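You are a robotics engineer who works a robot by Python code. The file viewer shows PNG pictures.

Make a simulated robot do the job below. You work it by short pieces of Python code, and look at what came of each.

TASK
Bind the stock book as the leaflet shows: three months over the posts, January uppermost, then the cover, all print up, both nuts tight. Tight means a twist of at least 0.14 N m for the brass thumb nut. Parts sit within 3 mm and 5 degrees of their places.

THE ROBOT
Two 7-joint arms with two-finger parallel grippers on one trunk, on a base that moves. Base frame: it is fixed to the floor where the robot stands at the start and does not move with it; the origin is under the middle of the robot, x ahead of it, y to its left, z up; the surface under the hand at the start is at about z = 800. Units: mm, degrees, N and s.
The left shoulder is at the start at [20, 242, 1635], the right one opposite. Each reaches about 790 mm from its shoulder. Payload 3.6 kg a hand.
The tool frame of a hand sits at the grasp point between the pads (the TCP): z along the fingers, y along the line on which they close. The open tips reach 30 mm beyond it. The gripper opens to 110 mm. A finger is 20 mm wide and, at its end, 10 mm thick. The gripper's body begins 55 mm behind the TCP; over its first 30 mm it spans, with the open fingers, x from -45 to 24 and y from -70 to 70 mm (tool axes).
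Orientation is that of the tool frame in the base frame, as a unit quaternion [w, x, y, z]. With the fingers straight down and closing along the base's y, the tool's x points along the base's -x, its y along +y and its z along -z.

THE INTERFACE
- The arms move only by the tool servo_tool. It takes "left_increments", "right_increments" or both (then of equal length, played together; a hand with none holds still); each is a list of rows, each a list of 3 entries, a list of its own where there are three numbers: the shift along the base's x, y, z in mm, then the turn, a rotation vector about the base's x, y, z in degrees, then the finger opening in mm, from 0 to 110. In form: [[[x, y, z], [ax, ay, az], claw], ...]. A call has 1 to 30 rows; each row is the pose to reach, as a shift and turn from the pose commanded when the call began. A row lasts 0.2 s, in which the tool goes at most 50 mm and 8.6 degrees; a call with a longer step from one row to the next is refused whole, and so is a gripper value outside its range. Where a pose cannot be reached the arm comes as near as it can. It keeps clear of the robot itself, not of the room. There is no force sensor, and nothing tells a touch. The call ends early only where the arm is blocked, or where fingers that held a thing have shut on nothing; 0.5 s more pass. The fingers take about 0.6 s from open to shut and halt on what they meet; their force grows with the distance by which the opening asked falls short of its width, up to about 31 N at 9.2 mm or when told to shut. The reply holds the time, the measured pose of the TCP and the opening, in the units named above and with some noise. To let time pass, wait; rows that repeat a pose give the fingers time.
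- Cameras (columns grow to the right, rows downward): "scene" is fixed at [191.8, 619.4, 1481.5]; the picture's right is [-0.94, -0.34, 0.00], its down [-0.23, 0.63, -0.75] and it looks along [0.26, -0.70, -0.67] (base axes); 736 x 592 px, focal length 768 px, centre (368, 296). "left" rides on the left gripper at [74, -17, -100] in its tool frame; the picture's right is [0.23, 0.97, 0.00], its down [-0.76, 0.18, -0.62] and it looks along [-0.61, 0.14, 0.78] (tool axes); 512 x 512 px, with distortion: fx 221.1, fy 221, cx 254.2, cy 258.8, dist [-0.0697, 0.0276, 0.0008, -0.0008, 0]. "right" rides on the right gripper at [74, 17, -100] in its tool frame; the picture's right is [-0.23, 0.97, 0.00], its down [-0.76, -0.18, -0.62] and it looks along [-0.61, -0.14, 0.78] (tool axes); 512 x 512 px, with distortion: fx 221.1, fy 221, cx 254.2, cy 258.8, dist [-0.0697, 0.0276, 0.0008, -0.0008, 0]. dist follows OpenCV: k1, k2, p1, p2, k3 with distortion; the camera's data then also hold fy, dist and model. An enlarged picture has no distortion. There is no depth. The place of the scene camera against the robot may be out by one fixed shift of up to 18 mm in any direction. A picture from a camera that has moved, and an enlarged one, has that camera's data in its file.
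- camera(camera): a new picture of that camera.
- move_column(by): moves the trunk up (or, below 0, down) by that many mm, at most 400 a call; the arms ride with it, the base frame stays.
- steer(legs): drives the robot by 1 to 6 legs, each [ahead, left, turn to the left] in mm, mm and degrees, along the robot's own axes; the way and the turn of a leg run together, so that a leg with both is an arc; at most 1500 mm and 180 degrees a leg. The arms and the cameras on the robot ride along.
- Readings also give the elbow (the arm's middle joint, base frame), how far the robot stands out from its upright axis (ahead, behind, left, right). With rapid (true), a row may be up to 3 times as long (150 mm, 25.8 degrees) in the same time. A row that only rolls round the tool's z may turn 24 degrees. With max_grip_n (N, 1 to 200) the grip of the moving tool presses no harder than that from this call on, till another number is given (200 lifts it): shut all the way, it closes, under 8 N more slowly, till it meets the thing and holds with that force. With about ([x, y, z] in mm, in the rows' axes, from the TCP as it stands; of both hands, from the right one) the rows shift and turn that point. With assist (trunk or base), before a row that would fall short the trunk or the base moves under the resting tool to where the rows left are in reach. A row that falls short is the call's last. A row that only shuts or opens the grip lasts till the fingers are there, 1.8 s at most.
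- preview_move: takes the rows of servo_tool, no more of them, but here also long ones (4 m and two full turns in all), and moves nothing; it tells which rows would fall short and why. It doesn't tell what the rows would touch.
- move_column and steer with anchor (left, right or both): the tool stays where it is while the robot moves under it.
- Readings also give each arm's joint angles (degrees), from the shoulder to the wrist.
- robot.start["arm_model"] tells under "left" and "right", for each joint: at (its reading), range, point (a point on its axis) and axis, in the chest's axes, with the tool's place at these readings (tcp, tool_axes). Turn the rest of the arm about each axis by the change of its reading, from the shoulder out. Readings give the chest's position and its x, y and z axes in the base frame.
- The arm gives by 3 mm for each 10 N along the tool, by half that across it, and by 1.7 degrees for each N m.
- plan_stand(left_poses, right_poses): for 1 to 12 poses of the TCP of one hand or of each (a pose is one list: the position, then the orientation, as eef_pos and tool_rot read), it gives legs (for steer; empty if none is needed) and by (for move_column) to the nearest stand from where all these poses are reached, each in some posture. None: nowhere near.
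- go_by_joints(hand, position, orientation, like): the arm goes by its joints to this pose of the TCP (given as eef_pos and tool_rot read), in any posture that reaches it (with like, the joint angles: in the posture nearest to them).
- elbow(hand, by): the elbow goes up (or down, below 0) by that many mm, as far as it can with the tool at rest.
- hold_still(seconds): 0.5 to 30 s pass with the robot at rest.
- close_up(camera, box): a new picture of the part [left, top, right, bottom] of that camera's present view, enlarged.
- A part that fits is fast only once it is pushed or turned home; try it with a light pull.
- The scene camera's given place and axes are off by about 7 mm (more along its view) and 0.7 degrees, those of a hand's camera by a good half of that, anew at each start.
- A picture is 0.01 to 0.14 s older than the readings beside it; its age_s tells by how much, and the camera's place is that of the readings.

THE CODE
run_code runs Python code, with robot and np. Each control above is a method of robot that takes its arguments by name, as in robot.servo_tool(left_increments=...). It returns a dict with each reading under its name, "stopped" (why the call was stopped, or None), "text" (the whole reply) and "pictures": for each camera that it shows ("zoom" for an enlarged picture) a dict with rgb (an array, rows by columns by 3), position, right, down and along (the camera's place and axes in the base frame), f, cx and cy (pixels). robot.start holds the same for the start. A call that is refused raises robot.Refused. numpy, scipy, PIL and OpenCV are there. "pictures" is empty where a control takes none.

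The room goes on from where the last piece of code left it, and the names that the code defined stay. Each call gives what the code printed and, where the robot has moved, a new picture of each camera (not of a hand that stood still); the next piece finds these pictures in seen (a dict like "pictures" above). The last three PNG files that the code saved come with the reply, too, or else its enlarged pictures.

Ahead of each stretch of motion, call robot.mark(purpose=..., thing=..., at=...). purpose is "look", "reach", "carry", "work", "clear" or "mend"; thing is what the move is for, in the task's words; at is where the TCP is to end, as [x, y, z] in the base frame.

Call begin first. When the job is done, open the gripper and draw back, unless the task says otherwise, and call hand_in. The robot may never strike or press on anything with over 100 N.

Request:
begin()

```text
The code runs in /workdir/runs/start0.
t: 0.0
left_eef_pos: [368.3, 183.9, 1142.4]
left_tool_rot: [0.0, 0.0, 1.0, 0.0]
left_gripper_width: 109.9
left_joint angles: [7.3, 4.5, -15.3, 90.4, 46.4, -118.6, 55.5]
left_elbow: [88.2, 258.1, 1328.4]
right_eef_pos: [381.5, -155.4, 1132.6]
right_tool_rot: [0.0, 0.0, 1.0, -0.001]
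right_gripper_width: 110.0
right_joint angles: [9.1, -3.9, -11.2, 84.1, 36.0, -114.9, 49.6]
right_elbow: [94.1, -214.6, 1328.9]
trunk travel left (down, up): [-748.0, 15.0]
robot x, y, heading: [0.2, -0.1, 0.2]
stands out: [440.0, 270.0, 316.0, 299.0]
chest position: [-0.8, -0.3, 1634.5]
chest axes: [[1.0, 0.0, 0.0001], [0.0, 1.0, 0.0], [-0.0001, 0.0, 1.0]]
at 0 s; pictures: scene, right, left
```

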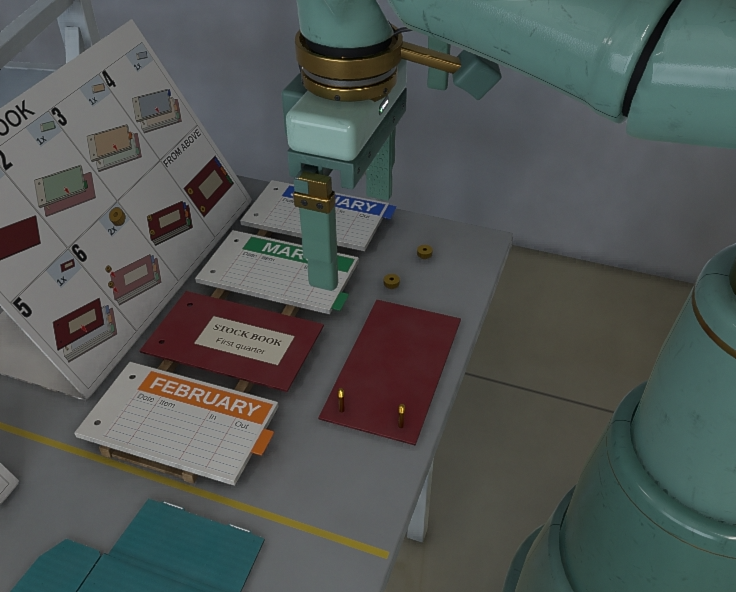

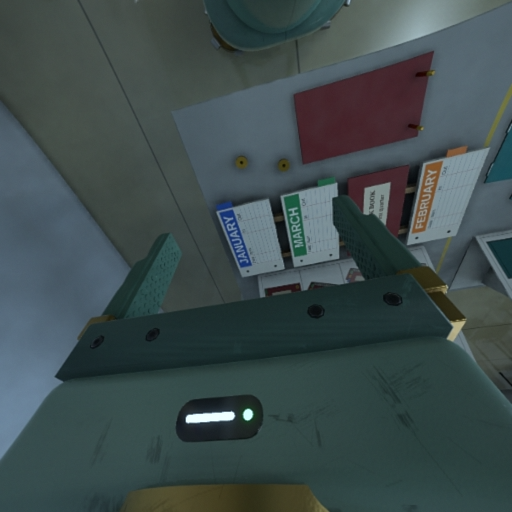

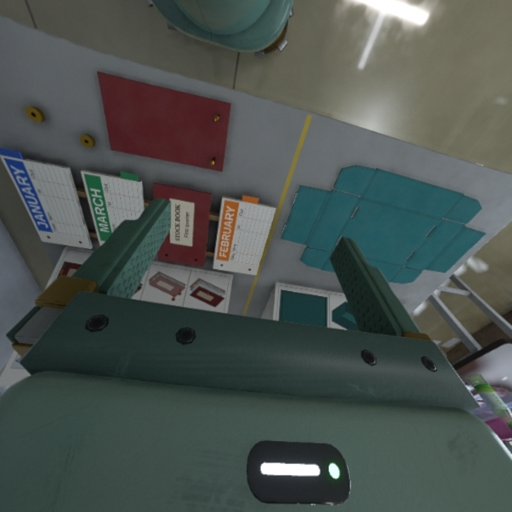

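```python
from PIL import Image
import cv2, json
print(robot.start.keys())
print(robot.start['text'])
print(robot.start['arm_model'])
for k,v in robot.start['pictures'].items():
    print(k,{a:b for a,b in v.items() if a!='rgb'})
r=robot.close_up(camera='scene',box=[0,10,260,270]); z1=r['pictures']['zoom']
r=robot.close_up(camera='scene',box=[0,160,250,410]); z2=r['pictures']['zoom']
print({a:b for a,b in z2.items() if a!='rgb'}, z2['rgb'].shape)
```

```text
dict_keys(['stopped', 'text', 't', 'left_eef_pos', 'left_tool_rot', 'left_gripper_width', 'left_joint angles', 'left_elbow', 'right_eef_pos', 'right_tool_rot', 'right_gripper_width', 'right_joint angles', 'right_elbow', 'trunk travel left (down, up)', 'robot x, y, heading', 'stands out', 'chest position', 'chest axes', 'pictures', 'arm_model'])
t: 0.0
left_eef_pos: [368.3, 183.9, 1142.4]
left_tool_rot: [0.0, 0.0, 1.0, 0.0]
left_gripper_width: 109.9
left_joint angles: [7.3, 4.5, -15.3, 90.4, 46.4, -118.6, 55.5]
left_elbow: [88.2, 258.1, 1328.4]
right_eef_pos: [381.5, -155.4, 1132.6]
right_tool_rot: [0.0, 0.0, 1.0, -0.001]
right_gripper_width: 110.0
right_joint angles: [9.1, -3.9, -11.2, 84.1, 36.0, -114.9, 49.6]
right_elbow: [94.1, -214.6, 1328.9]
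trunk travel left (down, up): [-748.0, 15.0]
robot x, y, heading: [0.2, -0.1, 0.2]
stands out: [440.0, 270.0, 316.0, 299.0]
chest position: [-0.8, -0.3, 1634.5]
chest axes: [[1.0, 0.0, 0.0001], [0.0, 1.0, 0.0], [-0.0001, 0.0, 1.0]]
{'left': {'at': [7.3, 4.46, -15.28, 90.37, 46.38, -118.64, 55.48], 'range': [[-66.0, 170.0], [-23.0, 147.0], [-147.0, 147.0], [2.0, 144.0], [-164.0, 164.0], [-164.0, 164.0], [-172.0, 172.0]], 'point': [[19.5, 173.6, 0.3], [19.5, 241.7, 0.3], [31.4, 249.0, -92.3], [87.1, 258.3, -305.3], [179.4, 236.3, -324.0], [367.1, 184.7, -302.7], [367.1, 184.7, -357.7]], 'axis': [[0.0, -1.0, 0.0], [0.9919, 0.0, 0.1274], [-0.127, -0.0779, 0.9888], [-0.2517, -0.9617, -0.1081], [-0.9586, 0.2632, -0.109], [-0.7134, -0.4907, 0.5004], [0.0002, 0.0, 1.0]], 'slides': [False, False, False, False, False, False, False], 'tcp': [367.1, 184.7, -492.7], 'tool_axes': [[-1.0, 0.0001, 0.0002], [0.0001, 1.0, -0.0001], [-0.0002, 0.0, -1.0]]}, 'right': {'at': [9.1, -3.93, -11.17, 84.06, 36.03, -114.91, 49.6], 'range': [[-66.0, 170.0], [-23.0, 147.0], [-147.0, 147.0], [2.0, 144.0], [-164.0, 164.0], [-164.0, 164.0], [-172.0, 172.0]], 'point': [[19.5, -173.7, 0.3], [19.5, -241.7, 0.3], [34.3, -235.3, -91.9], [97.0, -214.7, -302.2], [188.8, -194.9, -325.2], [380.3, -155.9, -312.3], [380.3, -155.9, -367.3]], 'axis': [[0.0, -1.0, 0.0], [-0.9874, 0.0, -0.1585], [0.1581, 0.0686, -0.985], [0.2019, -0.9788, -0.0358], [0.9777, 0.1993, 0.0657], [0.6595, -0.5612, -0.5001], [0.0, -0.0001, -1.0]], 'slides': [False, False, False, False, False, False, False], 'tcp': [380.3, -155.9, -502.3], 'tool_axes': [[-1.0, 0.0, 0.0], [0.0, 1.0, -0.0001], [0.0, -0.0001, -1.0]]}}
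scene {'position': array([ 191.8,  619.4, 1481.5]), 'right': array([-0.9397, -0.3421,  0.    ]), 'down': array([-0.228 ,  0.6263, -0.7455]), 'along': array([ 0.255 , -0.7005, -0.6665]), 'f': 767.8, 'cx': 368.0, 'cy': 296.0, 'age_s': 0.072}
right {'position': array([ 306.2, -140.4, 1231.3]), 'right': array([ 0.2274,  0.9739, -0.0018]), 'down': array([ 0.7618, -0.1767,  0.6232]), 'along': array([ 0.6066, -0.1431, -0.7821]), 'f': 221.1, 'cx': 254.2, 'cy': 258.8, 'fy': 221.0, 'dist': array([-0.0697,  0.0276,  0.0008, -0.0008,  0.    ]), 'model': 'radial', 'age_s': 0.039}
left {'position': array([ 294.8,  169. , 1243.1]), 'right': array([-2.271e-01,  9.739e-01, -5.000e-04]), 'down': array([0.7619, 0.178 , 0.6228]), 'along': array([ 0.6067,  0.1411, -0.7823]), 'f': 221.1, 'cx': 254.2, 'cy': 258.8, 'fy': 221.0, 'dist': array([-0.0697,  0.0276,  0.0008, -0.0008,  0.    ]), 'model': 'radial', 'age_s': 0.047}
{'position': array([ 191.8,  619.4, 1481.5]), 'right': array([-0.9397, -0.3421,  0.    ]), 'down': array([-0.228 ,  0.6263, -0.7455]), 'along': array([ 0.255 , -0.7005, -0.6665]), 'f': 1818.1, 'cx': 871.4, 'cy': 322.0, 'age_s': 0.072} (592, 736, 3)
at 0 s; pictures: 002_zoom.png, 003_zoom.png
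```

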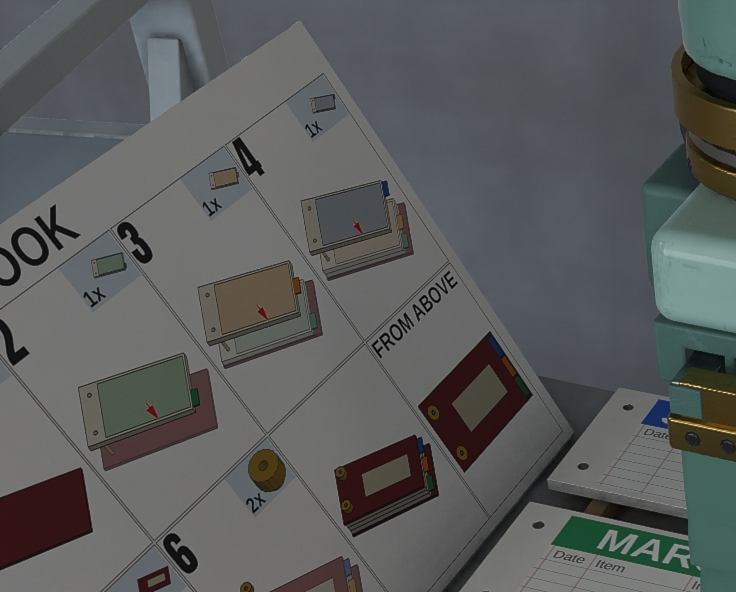

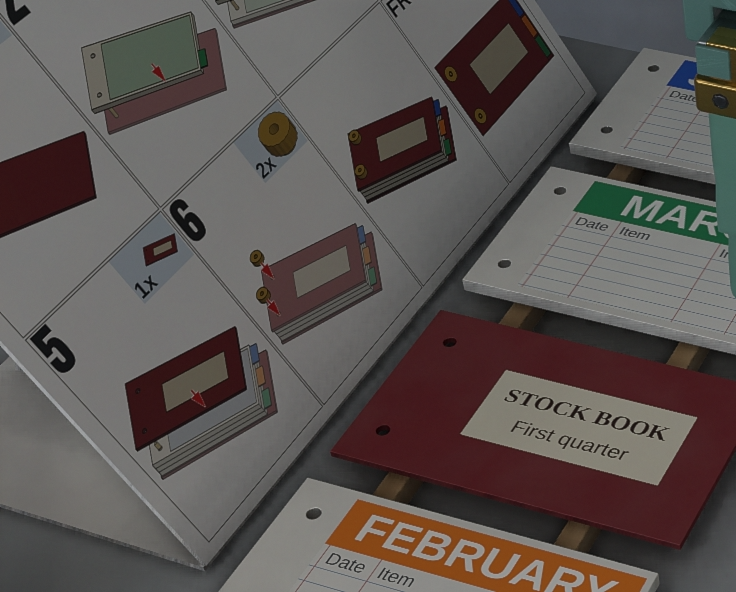

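```python
Z={}
def cu(name,cam,box):
    r=robot.close_up(camera=cam,box=box); Z[name]=r['pictures']['zoom']; return Z[name]
cu('s_feb','scene',[60,340,290,500]); cu('s_back','scene',[300,280,480,460]); cu('s_nuts','scene',[340,190,460,300]);
```

```text
at 0 s; pictures: 004_zoom.png, 005_zoom.png, 006_zoom.png
```

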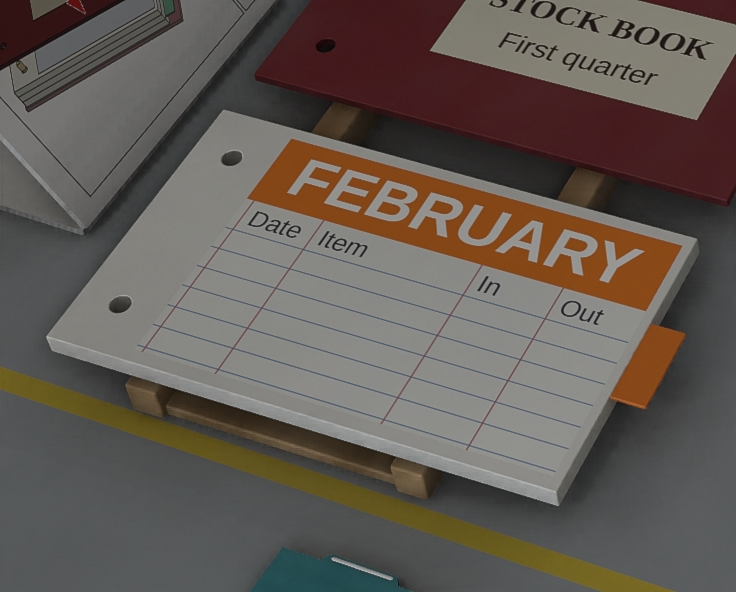

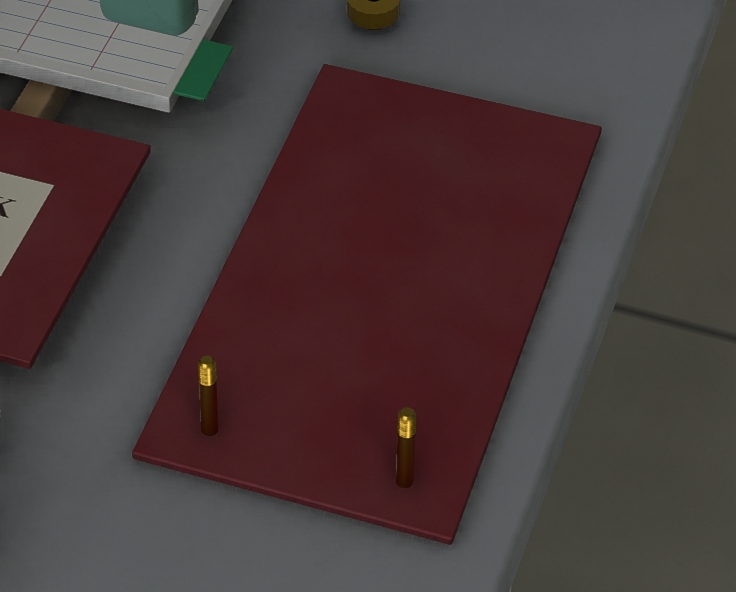

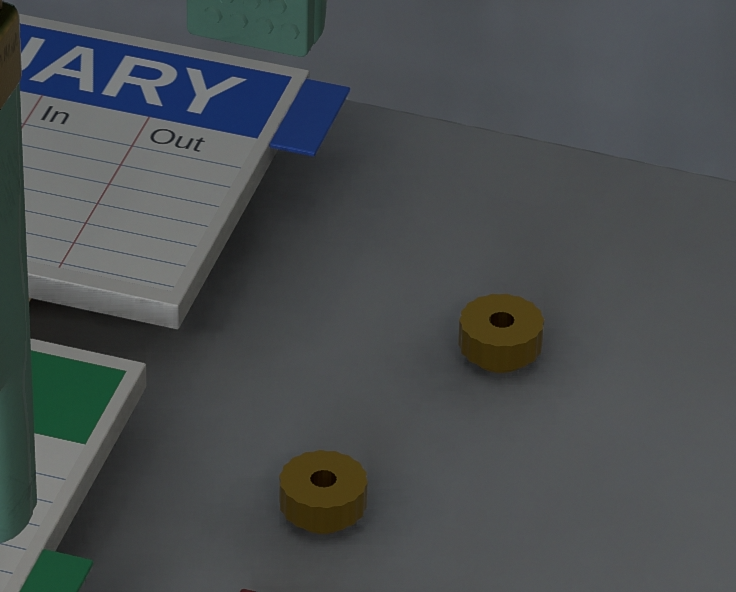

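```python
cu('r_all','right',[200,30,500,290]); cu('l_all','left',[0,50,290,290]); cu('s_mid','scene',[130,170,410,400]);
```

```text
at 0 s; pictures: 007_zoom.png, 008_zoom.png, 009_zoom.png
```

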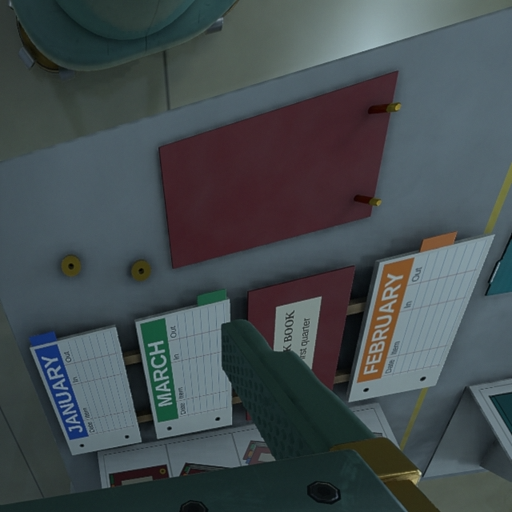

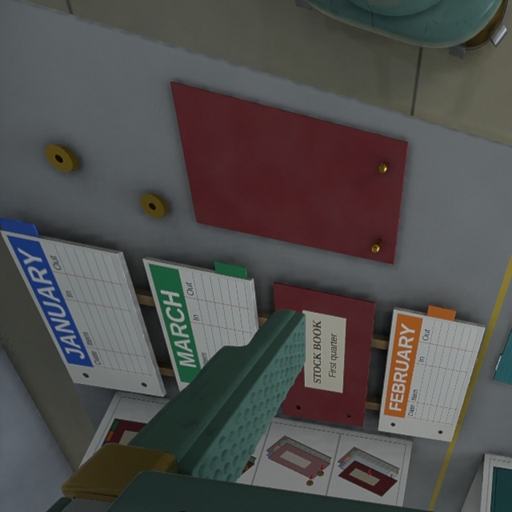

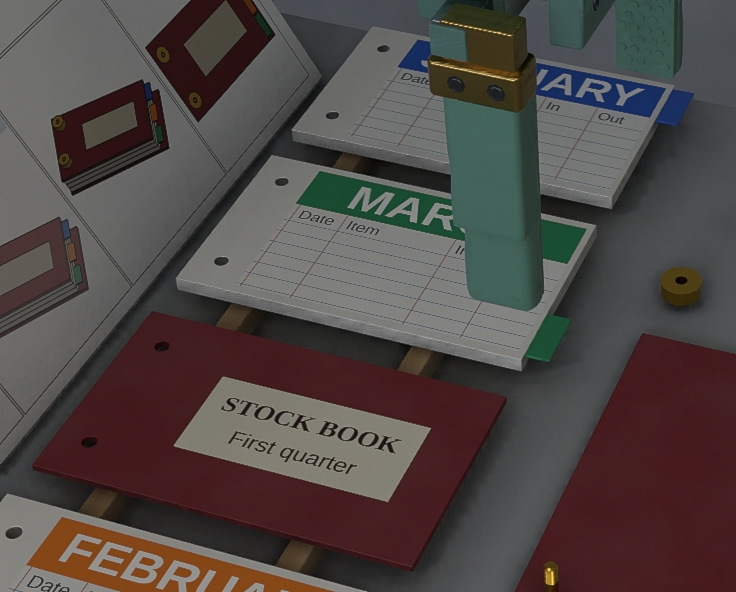

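```python
from scipy.spatial.transform import Rotation as Rot
from scipy.optimize import least_squares
np.set_printoptions(precision=2,suppress=True,linewidth=160)
def ray(p,u,v):
    if 'dist' in p and p.get('dist') is not None:
        K=np.array([[p['f'],0,p['cx']],[0,p.get('fy',p['f']),p['cy']],[0,0,1]])
        x,y=cv2.undistortPointsIter(np.array([[[u,v]]],float),K,np.array(p['dist']),None,None,(3,100,1e-9))[0,0]
    else:
        x=(u-p['cx'])/p['f']; y=(v-p['cy'])/p['f']
    d=np.array(p['along'])+x*np.array(p['right'])+y*np.array(p['down'])
    return np.array(p['position'],float),d/np.linalg.norm(d)
def onz(p,u,v,z):
    o,d=ray(p,u,v); return o+d*(z-o[2])/d[2]
def proj(p,X):
    X=np.atleast_2d(np.array(X,float))-p['position']
    M=np.array([p['right'],p['down'],p['along']])
    c=X@np.linalg.inv(M)
    x=c[:,0]/c[:,2]; y=c[:,1]/c[:,2]
    if 'dist' in p and p.get('dist') is not None:
        k1,k2,p1,p2,k3=p['dist']; r2=x*x+y*y; s=1+k1*r2+k2*r2*r2
        x,y=x*s+2*p1*x*y+p2*(r2+2*x*x), y*s+p1*(r2+2*y*y)+2*p2*x*y
    return np.squeeze(np.c_[p['f']*x+p['cx'],p.get('fy',p['f'])*y+p['cy']])
def tri(obs):
    A=np.zeros((3,3));b=np.zeros(3);R=[]
    for p,u,v in obs:
        o,d=ray(Z[p] if isinstance(p,str) else p,u,v); M=np.eye(3)-np.outer(d,d); A+=M;b+=M@o;R.append((o,M))
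    X=np.linalg.solve(A,b)
    return X,np.array([np.linalg.norm(M@(X-o)) for o,M in R])
for k in Z: print(k,{a:b for a,b in Z[k].items() if a in('f','cx','cy','position')})
O={'b_farL':[('s_back',133,453),('r_all',368,217),('l_all',394,263)],
'b_nearL':[('s_back',452,538),('r_all',398,71),('l_all',408,142)],
'b_nearR':[('s_back',601,127),('r_all',160,147),('l_all',171,82)],
'b_farR':[('s_back',324,64),('r_all',173,268),('l_all',197,222)],
'postfar':[('s_back',207,358),('r_all',379,202),('l_all',376,248)],
'postnear':[('s_back',407,410),('r_all',398,107),('l_all',383,168)],
'nutA':[('s_nuts',323,478),('r_all',141,270),('l_all',152,206)],
'nutB':[('s_nuts',502,320),('r_all',71,266),('l_all',59,158)],
'febh1':[('s_feb',231,158),('r_all',363,390),('l_all',394,425)],
'febh2':[('s_feb',120,304),('r_all',423,379),('l_all',440,432)],
'febc1':[('s_feb',222,110),('r_all',349,402),('l_all',378,431)],
'febc2':[('s_feb',47,337),('r_all',436,386),('l_all',452,441)],
'febc3':[('s_feb',557,490),('r_all',495,234),('l_all',486,326)],
'febc4':[('s_feb',698,239),('r_all',379,259),('l_all',394,308)],
'marh1':[('s_mid',281,182),('r_all',170,428)],
'marh2':[('s_mid',221,261),('r_all',219,419)],
'marc3':[('s_mid',523,360),('r_all',229,299),('l_all',253,280)],
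'marc4':[('s_mid',596,225),('r_all',136,319),('l_all',144,257)],
'janh1':[('s_mid',383,48),('r_all',81,445),('l_all',86,375)],
'janh2':[('s_mid',332,115),('r_all',127,436),('l_all',144,384)],
'janc3':[('s_mid',611,197),('r_all',115,326),('l_all',121,252)],
'janc4':[('s_mid',674,84),('l_all',1,229)],
'covc3':[('s_mid',414,566),('r_all',354,266),('l_all',375,301)],
'covc4':[('s_mid',506,396),('r_all',248,290),('l_all',274,283)],
}
for k,o in O.items(): print(k,*tri(o))
```

```text
s_feb {'position': array([ 191.8,  619.4, 1481.5]), 'f': 2456.9, 'cx': 985.6, 'cy': -100.8}
s_back {'position': array([ 191.8,  619.4, 1481.5]), 'f': 2525.1, 'cx': 295.6, 'cy': 52.6}
s_nuts {'position': array([ 191.8,  619.4, 1481.5]), 'f': 4132.0, 'cx': 195.8, 'cy': 570.5}
r_all {'position': array([ 306.2, -140.4, 1231.3]), 'f': 360.2, 'cx': 92.1, 'cy': 425.3}
l_all {'position': array([ 294.8,  169. , 1243.1]), 'f': 374.3, 'cx': 448.1, 'cy': 413.8}
s_mid {'position': array([ 191.8,  619.4, 1481.5]), 'f': 1976.2, 'cx': 620.2, 'cy': 324.3}
b_farL [433.37 128.52 806.19] [ 6.51  5.87 10.5 ]
b_nearL [320.82 126.45 807.13] [6.66 5.45 9.97]
b_nearR [325.47 -78.97 809.45] [6.16 2.56 7.4 ]
b_farR [437.16 -76.48 810.02] [5.7  3.02 8.  ]
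postfar [411.36 111.7  844.36] [ 6.62  5.6  10.13]
postnear [342.56 110.1  843.73] [ 6.98  5.52 10.23]
nutA [ 428.69 -112.43  819.18] [5.39 2.66 7.45]
nutB [ 405.6  -186.11  820.56] [5.34 1.67 6.54]
febh1 [649.57 160.66 826.23] [ 6.24  8.39 12.51]
febh2 [646.12 230.12 828.71] [ 4.72  7.32 10.29]
febc1 [663.59 142.23 829.31] [ 4.89  6.97 10.13]
febc2 [660.57 250.59 828.86] [ 4.99  7.4  10.67]
febc3 [473.63 246.6  827.4 ] [ 5.63  7.5  10.89]
febc4 [475.55 137.64 825.71] [ 5.87  6.9  10.33]
marh1 [ 647.79 -106.53  832.5 ] [1.86 1.86]
marh2 [647.05 -38.07 831.88] [1.49 1.49]
marc3 [479.45 -19.23 826.93] [ 7.    4.34 10.13]
marc4 [ 479.3  -126.32  829.89] [5.5  3.73 7.8 ]
janh1 [ 653.63 -236.16  831.77] [5.18 4.44 8.  ]
janh2 [ 651.81 -166.21  831.83] [4.99 4.59 7.86]
janc3 [ 481.06 -151.34  828.69] [6.44 3.06 8.72]
janc4 [ 459.45 -196.69  883.93] [0.74 0.74]
covc3 [475.65 114.68 821.95] [6.17 5.53 9.94]
covc4 [478.04   2.77 823.06] [6.22 5.36 9.88]
at 0 s; pictures: none, as the robot has not moved
```

```python
O.pop('janc4')
camof=lambda n:{'s':0,'r':1,'l':2}[n[0]]
def corr(p,e):
    # e: 3 shift (camera axes), 3 rotvec deg (camera axes)
    M=np.array([p['right'],p['down'],p['along']]).T
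    U,_,Vt=np.linalg.svd(M); M=U@Vt
    q=dict(p); q['position']=np.array(p['position'])+M@e[:3]
    M2=M@Rot.from_rotvec(np.radians(e[3:6])).as_matrix()
    q['right'],q['down'],q['along']=M2.T
    return q
names=list(O)
X0=np.array([tri(O[k])[0] for k in names])
def res(x):
    E=x[:18].reshape(3,6); X=x[18:].reshape(-1,3); r=[]
    C={n:corr(Z[n],E[camof(n)]) for n in Z}
    for i,k in enumerate(names):
        for n,u,v in O[k]: r+=list((proj(C[n],X[i])-[u,v])/1.0)
    r+=list(E[0,:3]/12)+list(E[0,3:]/0.5)
    for j in (1,2): r+=list(E[j,:3]/2.5)+list(E[j,3:]/0.3)
    return np.array(r)
s=least_squares(res,np.r_[np.zeros(18),X0.ravel()])
print(s.x[:18].reshape(3,6),np.std(s.fun))
P=dict(zip(names,s.x[18:].reshape(-1,3)))
for k in P: print(k,P[k])
d=lambda a,b:round(np.linalg.norm(P[a]-P[b]),1)
print(d('febc1','febc2'),d('febc3','febc4'),d('marc3','marc4'),d('covc3','covc4'),d('b_farL','b_nearL'),d('b_farL','b_farR'),d('febc2','febc3'),d('febh1','febh2'),d('postfar','postnear'))
```

```text
[[ -2.05  12.97 -15.4   -0.11  -0.37   0.3 ]
 [  1.24   2.64  -4.4    0.08   0.23   0.18]
 [ -2.3   -3.13   4.05   0.15   0.06   0.05]] 0.6513272103065342
b_farL [436.75 135.97 795.21]
b_nearL [321.65 134.25 796.47]
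b_nearR [326.43 -75.74 796.62]
b_farR [441.04 -73.39 797.15]
postfar [414.44 118.84 834.84]
postnear [343.92 117.24 834.28]
nutA [ 432.67 -110.49  805.66]
nutB [ 409.1  -187.17  805.19]
febh1 [658.18 167.96 815.13]
febh2 [655.21 240.09 817.16]
febc1 [673.06 150.02 817.48]
febc2 [670.03 260.73 817.45]
febc3 [478.52 256.65 816.74]
febc4 [480.57 145.73 815.65]
marh1 [ 661.19 -101.25  818.31]
marh2 [659.31 -29.95 818.9 ]
marc3 [483.4  -14.82 816.2 ]
marc4 [ 485.07 -124.81  817.37]
janh1 [ 664.39 -238.9   817.72]
janh2 [ 662.37 -166.83  818.34]
janc3 [ 486.4  -150.15  816.72]
covc3 [480.09 121.87 811.19]
covc4 [482.65   7.91 812.3 ]
110.7 110.9 110.0 114.0 115.1 209.4 191.6 72.2 70.5
at 0 s; pictures: none, as the robot has not moved
```

```python
cu('s_posts','scene',[315,370,425,455]); cu('s_rack','scene',[160,410,280,500]); cu('s_rack2','scene',[65,390,175,480]);
```

```text
at 0 s; pictures: 010_zoom.png, 011_zoom.png, 012_zoom.png
```

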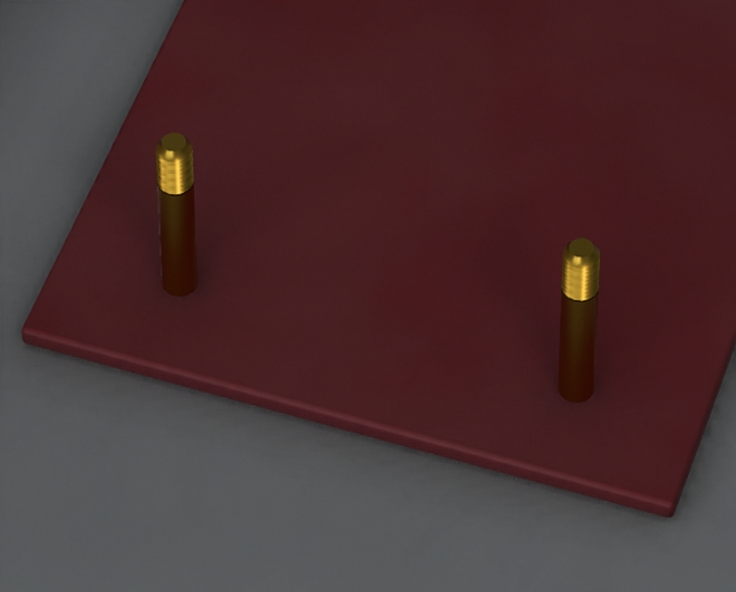

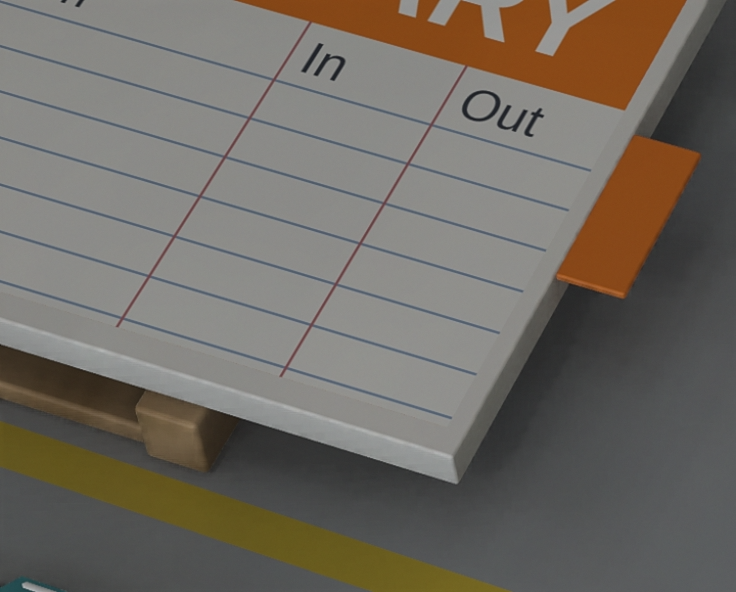

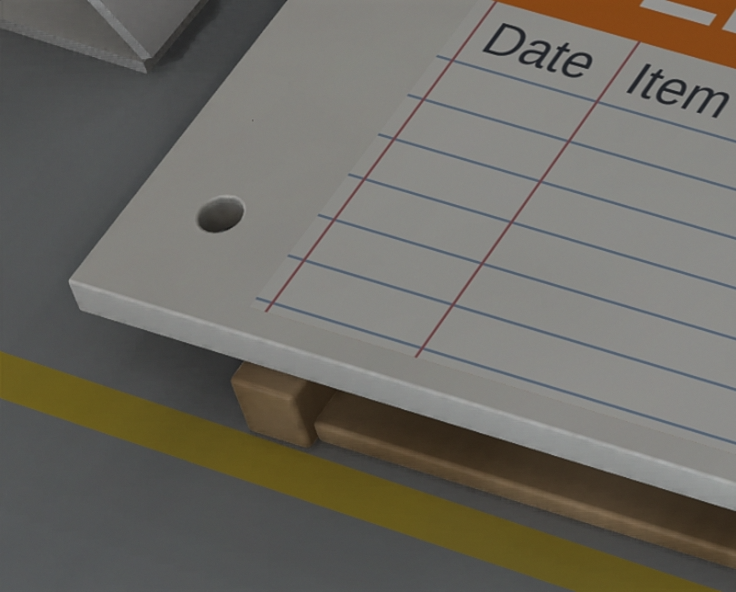

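```python
cu('r_posts','right',[385,50,470,145]); cu('r_nuts','right',[222,130,307,215]); cu('l_posts','left',[175,95,260,180]);
```

```text
at 0 s; pictures: 013_zoom.png, 014_zoom.png, 015_zoom.png
```

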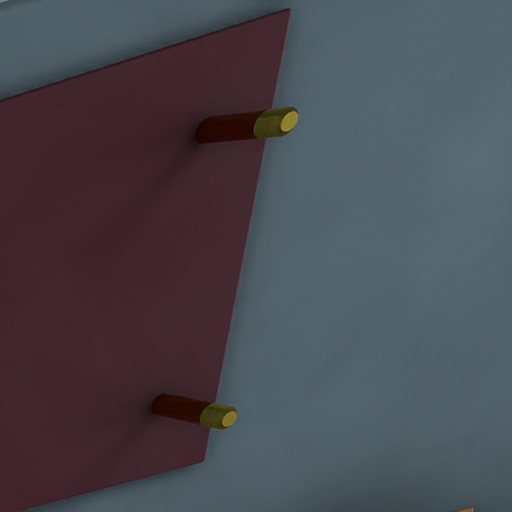

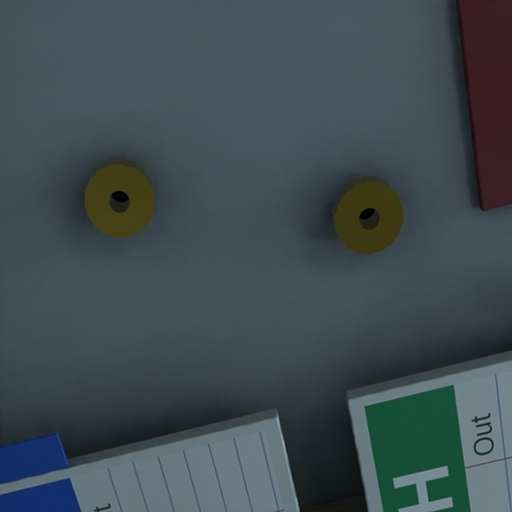

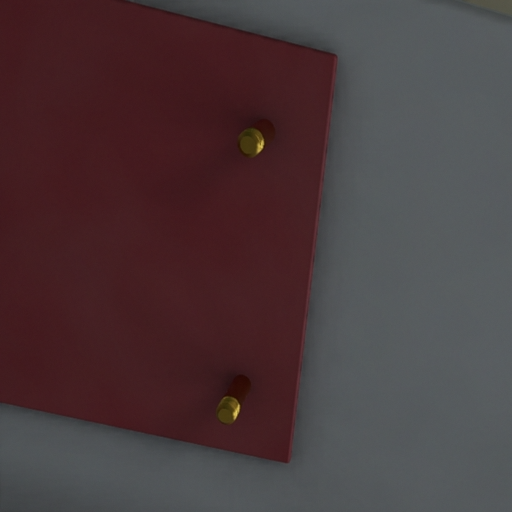

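```python
cu('r_jan','right',[208,193,296,281]); cu('r_mar','right',[268,174,366,272]); cu('r_feb','right',[395,143,500,248]);
```

```text
at 0 s; pictures: 016_zoom.png, 017_zoom.png, 018_zoom.png
```

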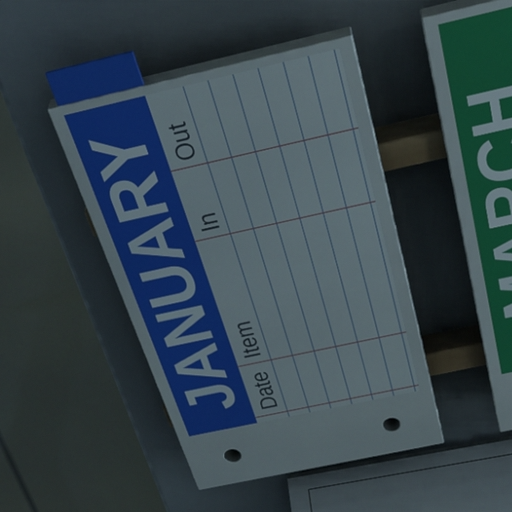

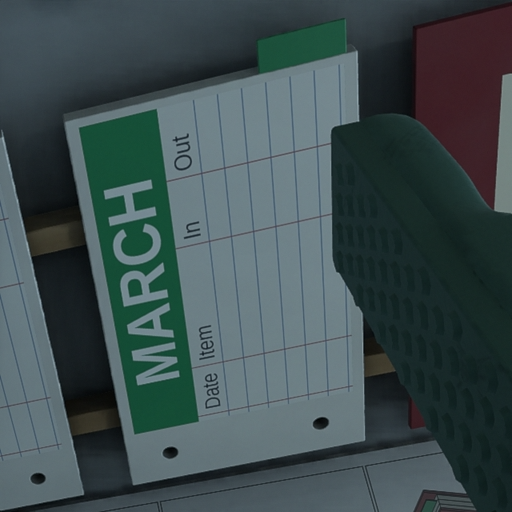

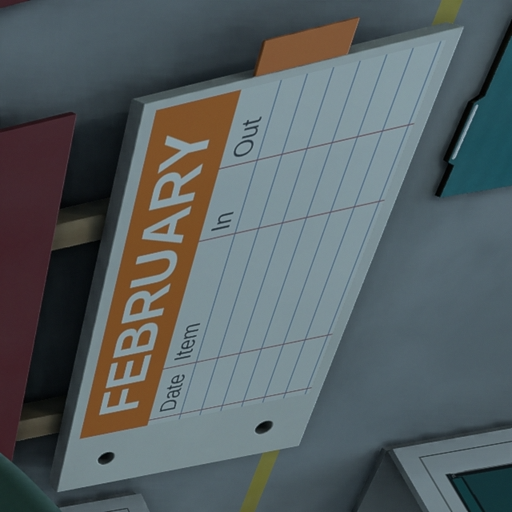

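```python
cu('l_feb','left',[200,190,288,278]); cu('l_cov','left',[115,165,225,275]); cu('l_nuts','left',[15,65,125,175]);
```

```text
at 0 s; pictures: 019_zoom.png, 020_zoom.png, 021_zoom.png
```

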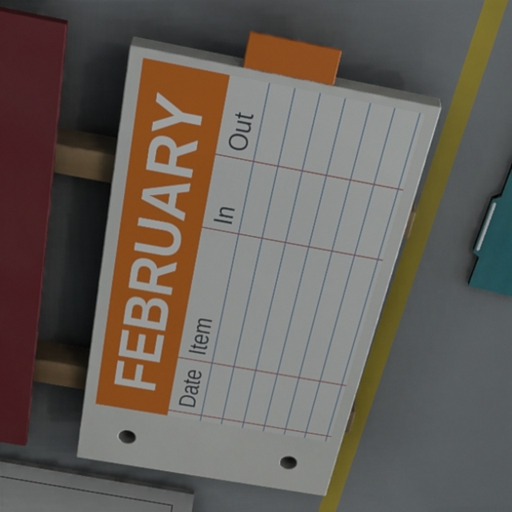

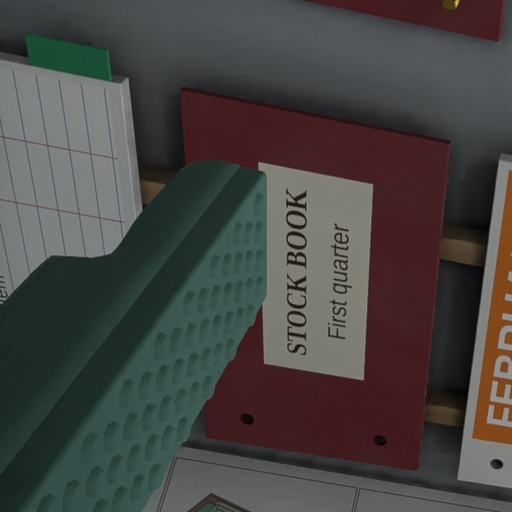

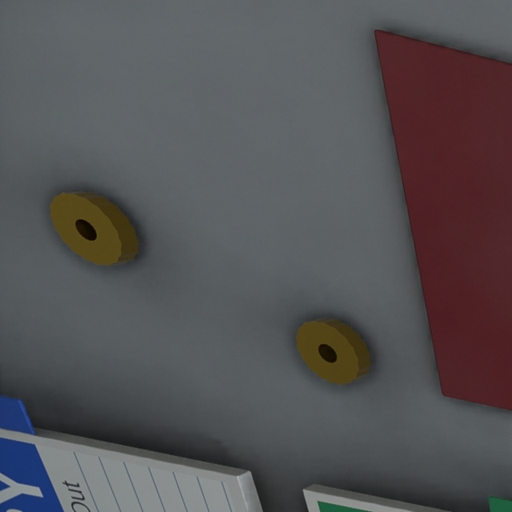

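```python
cu('s_h1','scene',[185,175,325,290]); cu('s_h2','scene',[110,280,245,390]); cu('s_c','scene',[262,250,400,361]);
```

```text
at 0 s; pictures: 022_zoom.png, 023_zoom.png, 024_zoom.png
```

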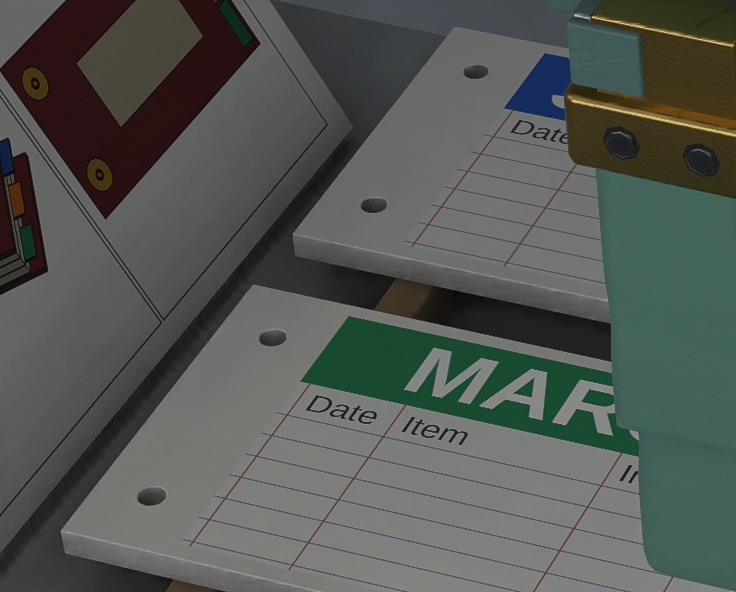

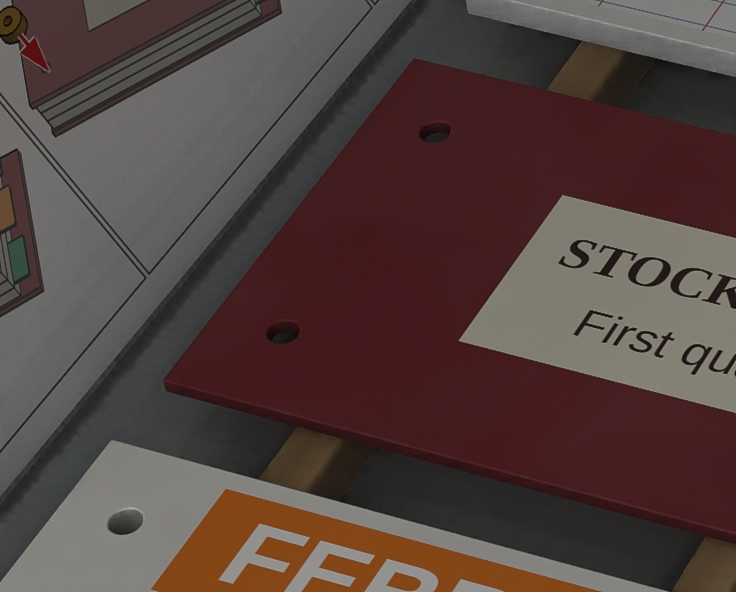

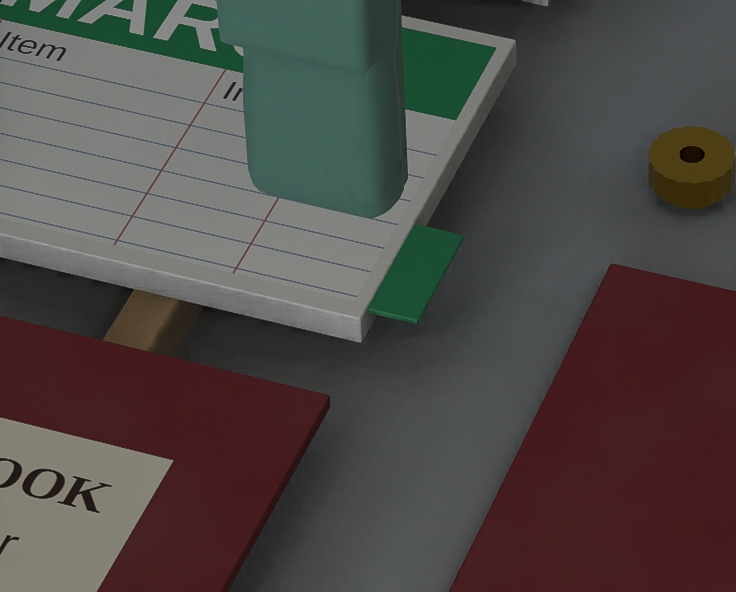

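```python
cu('s_hand','scene',[240,20,520,300]); cu('s_fing','scene',[270,160,420,300]); cu('r_fing','right',[60,150,470,400]);
```

```text
at 0 s; pictures: 025_zoom.png, 026_zoom.png, 027_zoom.png
```

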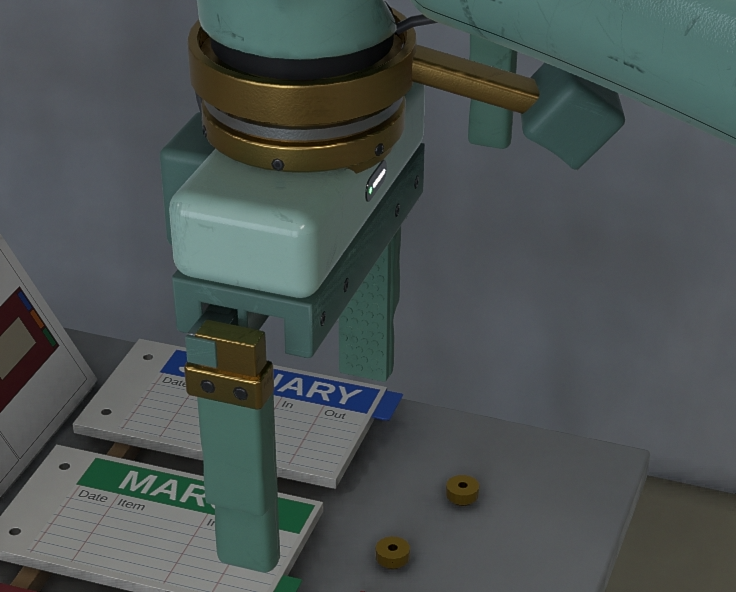

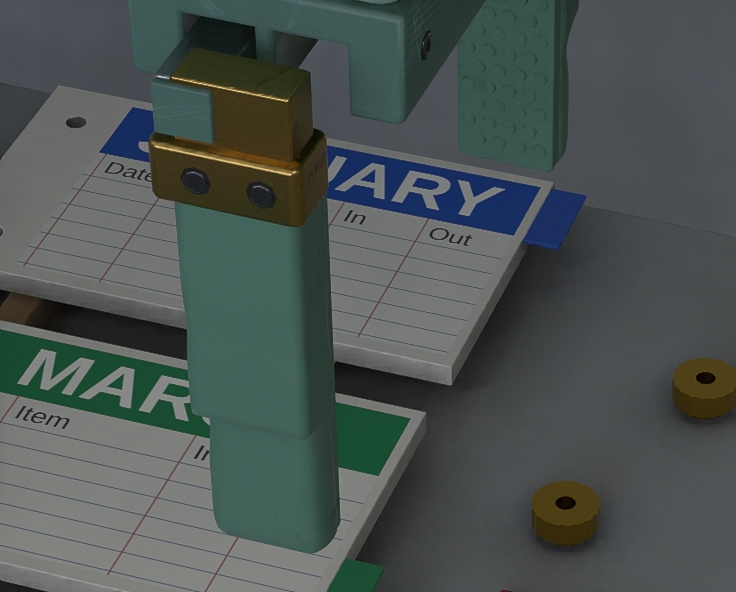

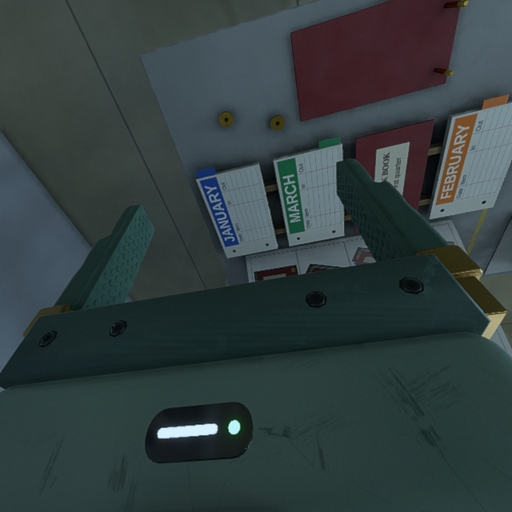

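```python
O={'b_farL':[('s_posts',22,331),('r_posts',204,461),('l_posts',289,463)],
'b_nearL':[('s_posts',673,507),('r_posts',291,10),('l_posts',336,56)],
'b_nearR':[('s_back',601,127),('l_nuts',374,30)],
'b_farR':[('s_c',611,264),('r_nuts',482,210),('l_nuts',442,394)],
'postfar':[('s_posts',174,141),('r_posts',229.5,418.5),('l_posts',226.5,415)],
'postnear':[('s_posts',581.5,247),('r_posts',289,121.5),('l_posts',249,145)],
'postfar0':[('s_posts',180,284),('r_posts',161,404.5),('l_posts',240,386)],
'postnear0':[('s_posts',576,389),('r_posts',207,131),('l_posts',263,131)],
'nutA':[('s_nuts',323,478.5),('r_nuts',369,218.5),('l_nuts',327.5,353.5)],
'nutB':[('s_nuts',502,320),('r_nuts',119.5,201.5),('l_nuts',86,230)],
'febh1':[('s_h2',125,521),('r_feb',106,458),('l_feb',127,436.5)],
'febh2':[('s_rack2',220.5,214),('r_feb',263.5,427),('l_feb',288.5,462.5)],
'febc1':[('s_h2',112,440),('r_feb',57,491),('l_feb',77,457)],
'febc2':[('s_rack2',69,280),('r_feb',299,445),('l_feb',326,496)],
'febc3':[('s_rack',455,456),('r_feb',464,27),('l_feb',440,106)],
'febc4':[('s_feb',698,239),('r_feb',143,103),('l_feb',130,46)],
'marh1':[('s_h1',272.5,338),('r_mar',170.5,452.5)],
'marh2':[('s_h1',151.5,496),('r_mar',321,423)],
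'marc1':[('s_h1',253,285),('r_mar',133,485)],
'marc2':[('s_h1',61,531),('r_mar',365,441)],
'marc3':[('s_c',360,318),('r_mar',358,52),('l_cov',122,83)],
'marc4':[('s_c',516,40),('r_mar',65,121),('l_nuts',303,490)],
'janh1':[('s_h1',476,72),('r_jan',233,455)],
'janh2':[('s_h1',373.5,205),('r_jan',392,424)],
'janc1':[('s_h1',454,27),('r_jan',198,489)],
'janc2':[('s_h1',293,235),('r_jan',443,443)],
'janc3':[('s_nuts',177,305),('r_jan',352,35),('l_nuts',238,476)],
'janc4':[('s_nuts',308,70),('r_jan',48,109)],
'covh1':[('s_h2',435,132),('l_cov',247,419)],
'covh2':[('s_h2',283,332),('l_cov',380,440)],
'covc1':[('s_h2',414,58),('l_cov',207,438),('r_mar',411,428)],
'covc2':[('s_h2',164,380),('l_cov',418,470)],
'covc3':[('l_feb',68,22),('r_feb',76,113),('s_mid',414,566)],
'covc4':[('s_c',330,395),('r_mar',416,28),('l_cov',180,90)],
}
names=list(O)
X0=np.array([tri(O[k])[0] for k in names])
groups=[[k for k in names if k[:3] in('feb','mar','jan')],[k for k in names if k[:3]=='cov'],[k for k in names if k[:2]=='b_' or k[-1]=='0'],['nutA','nutB'],['postfar','postnear']]
def res(x):
    E=x[:18].reshape(3,6); X=x[18:].reshape(-1,3); r=[]
    C={n:corr(Z[n],E[camof(n)]) for n in Z}
    for i,k in enumerate(names):
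        for n,u,v in O[k]: r+=list((proj(C[n],X[i])-[u,v])/1.0)
    for g in groups:
        z=np.array([X[names.index(k),2] for k in g]); r+=list((z-z.mean())/0.15)
    r+=list(E[0,:3]/10)+list(E[0,3:]/0.5)
    for j in (1,2): r+=list(E[j,:3]/2.5)+list(E[j,3:]/0.3)
    return np.array(r)
s=least_squares(res,np.r_[np.zeros(18),X0.ravel()])
E=s.x[:18].reshape(3,6)
print(E,np.std(s.fun),np.abs(s.fun).max())
P=dict(zip(names,s.x[18:].reshape(-1,3)))
for k in P: print(k,P[k])
for m in('feb','mar','jan','cov'): print(m,d(m+'c1',m+'c2'),d(m+'c3',m+'c4'),d(m+'c2',m+'c3'),d(m+'c1',m+'c4'),d(m+'h1',m+'h2'))
print(d('b_farL','b_nearL'),d('b_farL','b_farR'),d('postfar','postnear'))
C=lambda n:corr(Z[n],E[camof(n)])
def below(n,u,v,X):
    o,dd=ray(C(n),u,v); t=((X[:2]-o[:2])@dd[:2])/(dd[:2]@dd[:2]); return o+t*dd
print('feb bottom',below('s_rack',457,485,P['febc3']),below('s_rack2',79,310,P['febc2']),'cov',below('s_h2',167,391,P['covc2']),'back',below('s_posts',672,518,P['b_nearL']))
```

```text
[[ -4.6    7.82 -13.91  -0.32  -0.24   0.08]
 [  1.68   2.73  -4.17   0.2    0.24   0.32]
 [ -2.72  -3.62   3.74   0.12   0.18   0.05]] 0.547282805847286 1.872801550943052
b_farL [436.14 137.14 799.87]
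b_nearL [321.69 134.4  799.84]
b_nearR [326.43 -75.09 799.91]
b_farR [440.75 -72.46 799.9 ]
postfar [414.66 118.73 836.83]
postnear [344.07 117.11 836.8 ]
postfar0 [414.85 118.62 799.97]
postnear0 [344.07 117.   800.  ]
nutA [ 432.44 -109.    808.56]
nutB [ 409.02 -184.94  808.56]
febh1 [655.77 168.95 818.66]
febh2 [654.33 239.62 818.66]
febc1 [671.82 149.38 818.65]
febc2 [669.68 259.89 818.71]
febc3 [478.32 255.98 818.66]
febc4 [480.65 145.45 818.61]
marh1 [ 660.81 -101.52  818.66]
marh2 [659.51 -30.9  818.67]
marc1 [ 677.07 -121.26  818.64]
marc2 [674.9  -10.65 818.66]
marc3 [483.78 -14.34 818.69]
marc4 [ 485.7  -124.92  818.66]
janh1 [ 663.25 -236.71  818.69]
janh2 [ 662.11 -166.09  818.69]
janc1 [ 679.73 -256.61  818.64]
janc2 [ 677.47 -146.02  818.64]
janc3 [ 486.34 -149.63  818.7 ]
janc4 [ 488.59 -260.33  818.68]
covh1 [658.35  33.59 814.42]
covh2 [656.98 104.31 814.41]
covc1 [676.55  12.03 814.43]
covc2 [674.11 126.56 814.41]
covc3 [479.51 122.83 814.4 ]
covc4 [482.24   8.17 814.41]
feb 110.5 110.6 191.4 191.2 70.7
mar 110.6 110.6 191.2 191.4 70.6
jan 110.6 110.7 191.2 191.2 70.6
cov 114.6 114.7 194.6 194.3 70.7
114.5 209.7 70.6
feb bottom [478.82 256.36 810.46] [669.88 260.14 811.02] cov [674.16 126.61 810.9 ] back [321.69 134.4  796.72]
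at 0 s; pictures: none, as the robot has not moved
```

```python
r=robot.camera(camera='left'); print(r['text'], r.keys()); print(r['pictures']['left']['position'])
r=robot.camera(camera='left'); print(r['pictures']['left']['position'])
cu('r_t1','right',[125,210,210,295]); cu('r_t2','right',[310,175,395,260]); cu('l_t1','left',[110,180,195,265]); cu('l_t2','left',[310,215,395,300]);
def sv(name,ims,gain=1.0):
    a=np.hstack([ (Z[i]['rgb'] if isinstance(i,str) else i) for i in ims]).astype(float)*gain
    Image.fromarray(np.clip(a,0,255).astype(np.uint8)).save(name)
sv('a.png',['r_t1','r_t2'],1.7); sv('b.png',['l_t1','l_t2'],1.7)
cu('s_t','scene',[340,50,500,210]); sv('c.png',['s_t'],1.5)
```

```text
taken dict_keys(['stopped', 'text', 'taken', 'pictures'])
[ 294.8  169.  1243.1]
[ 294.8  169.  1243.1]
at 0 s; pictures: a.png, b.png, c.png
```

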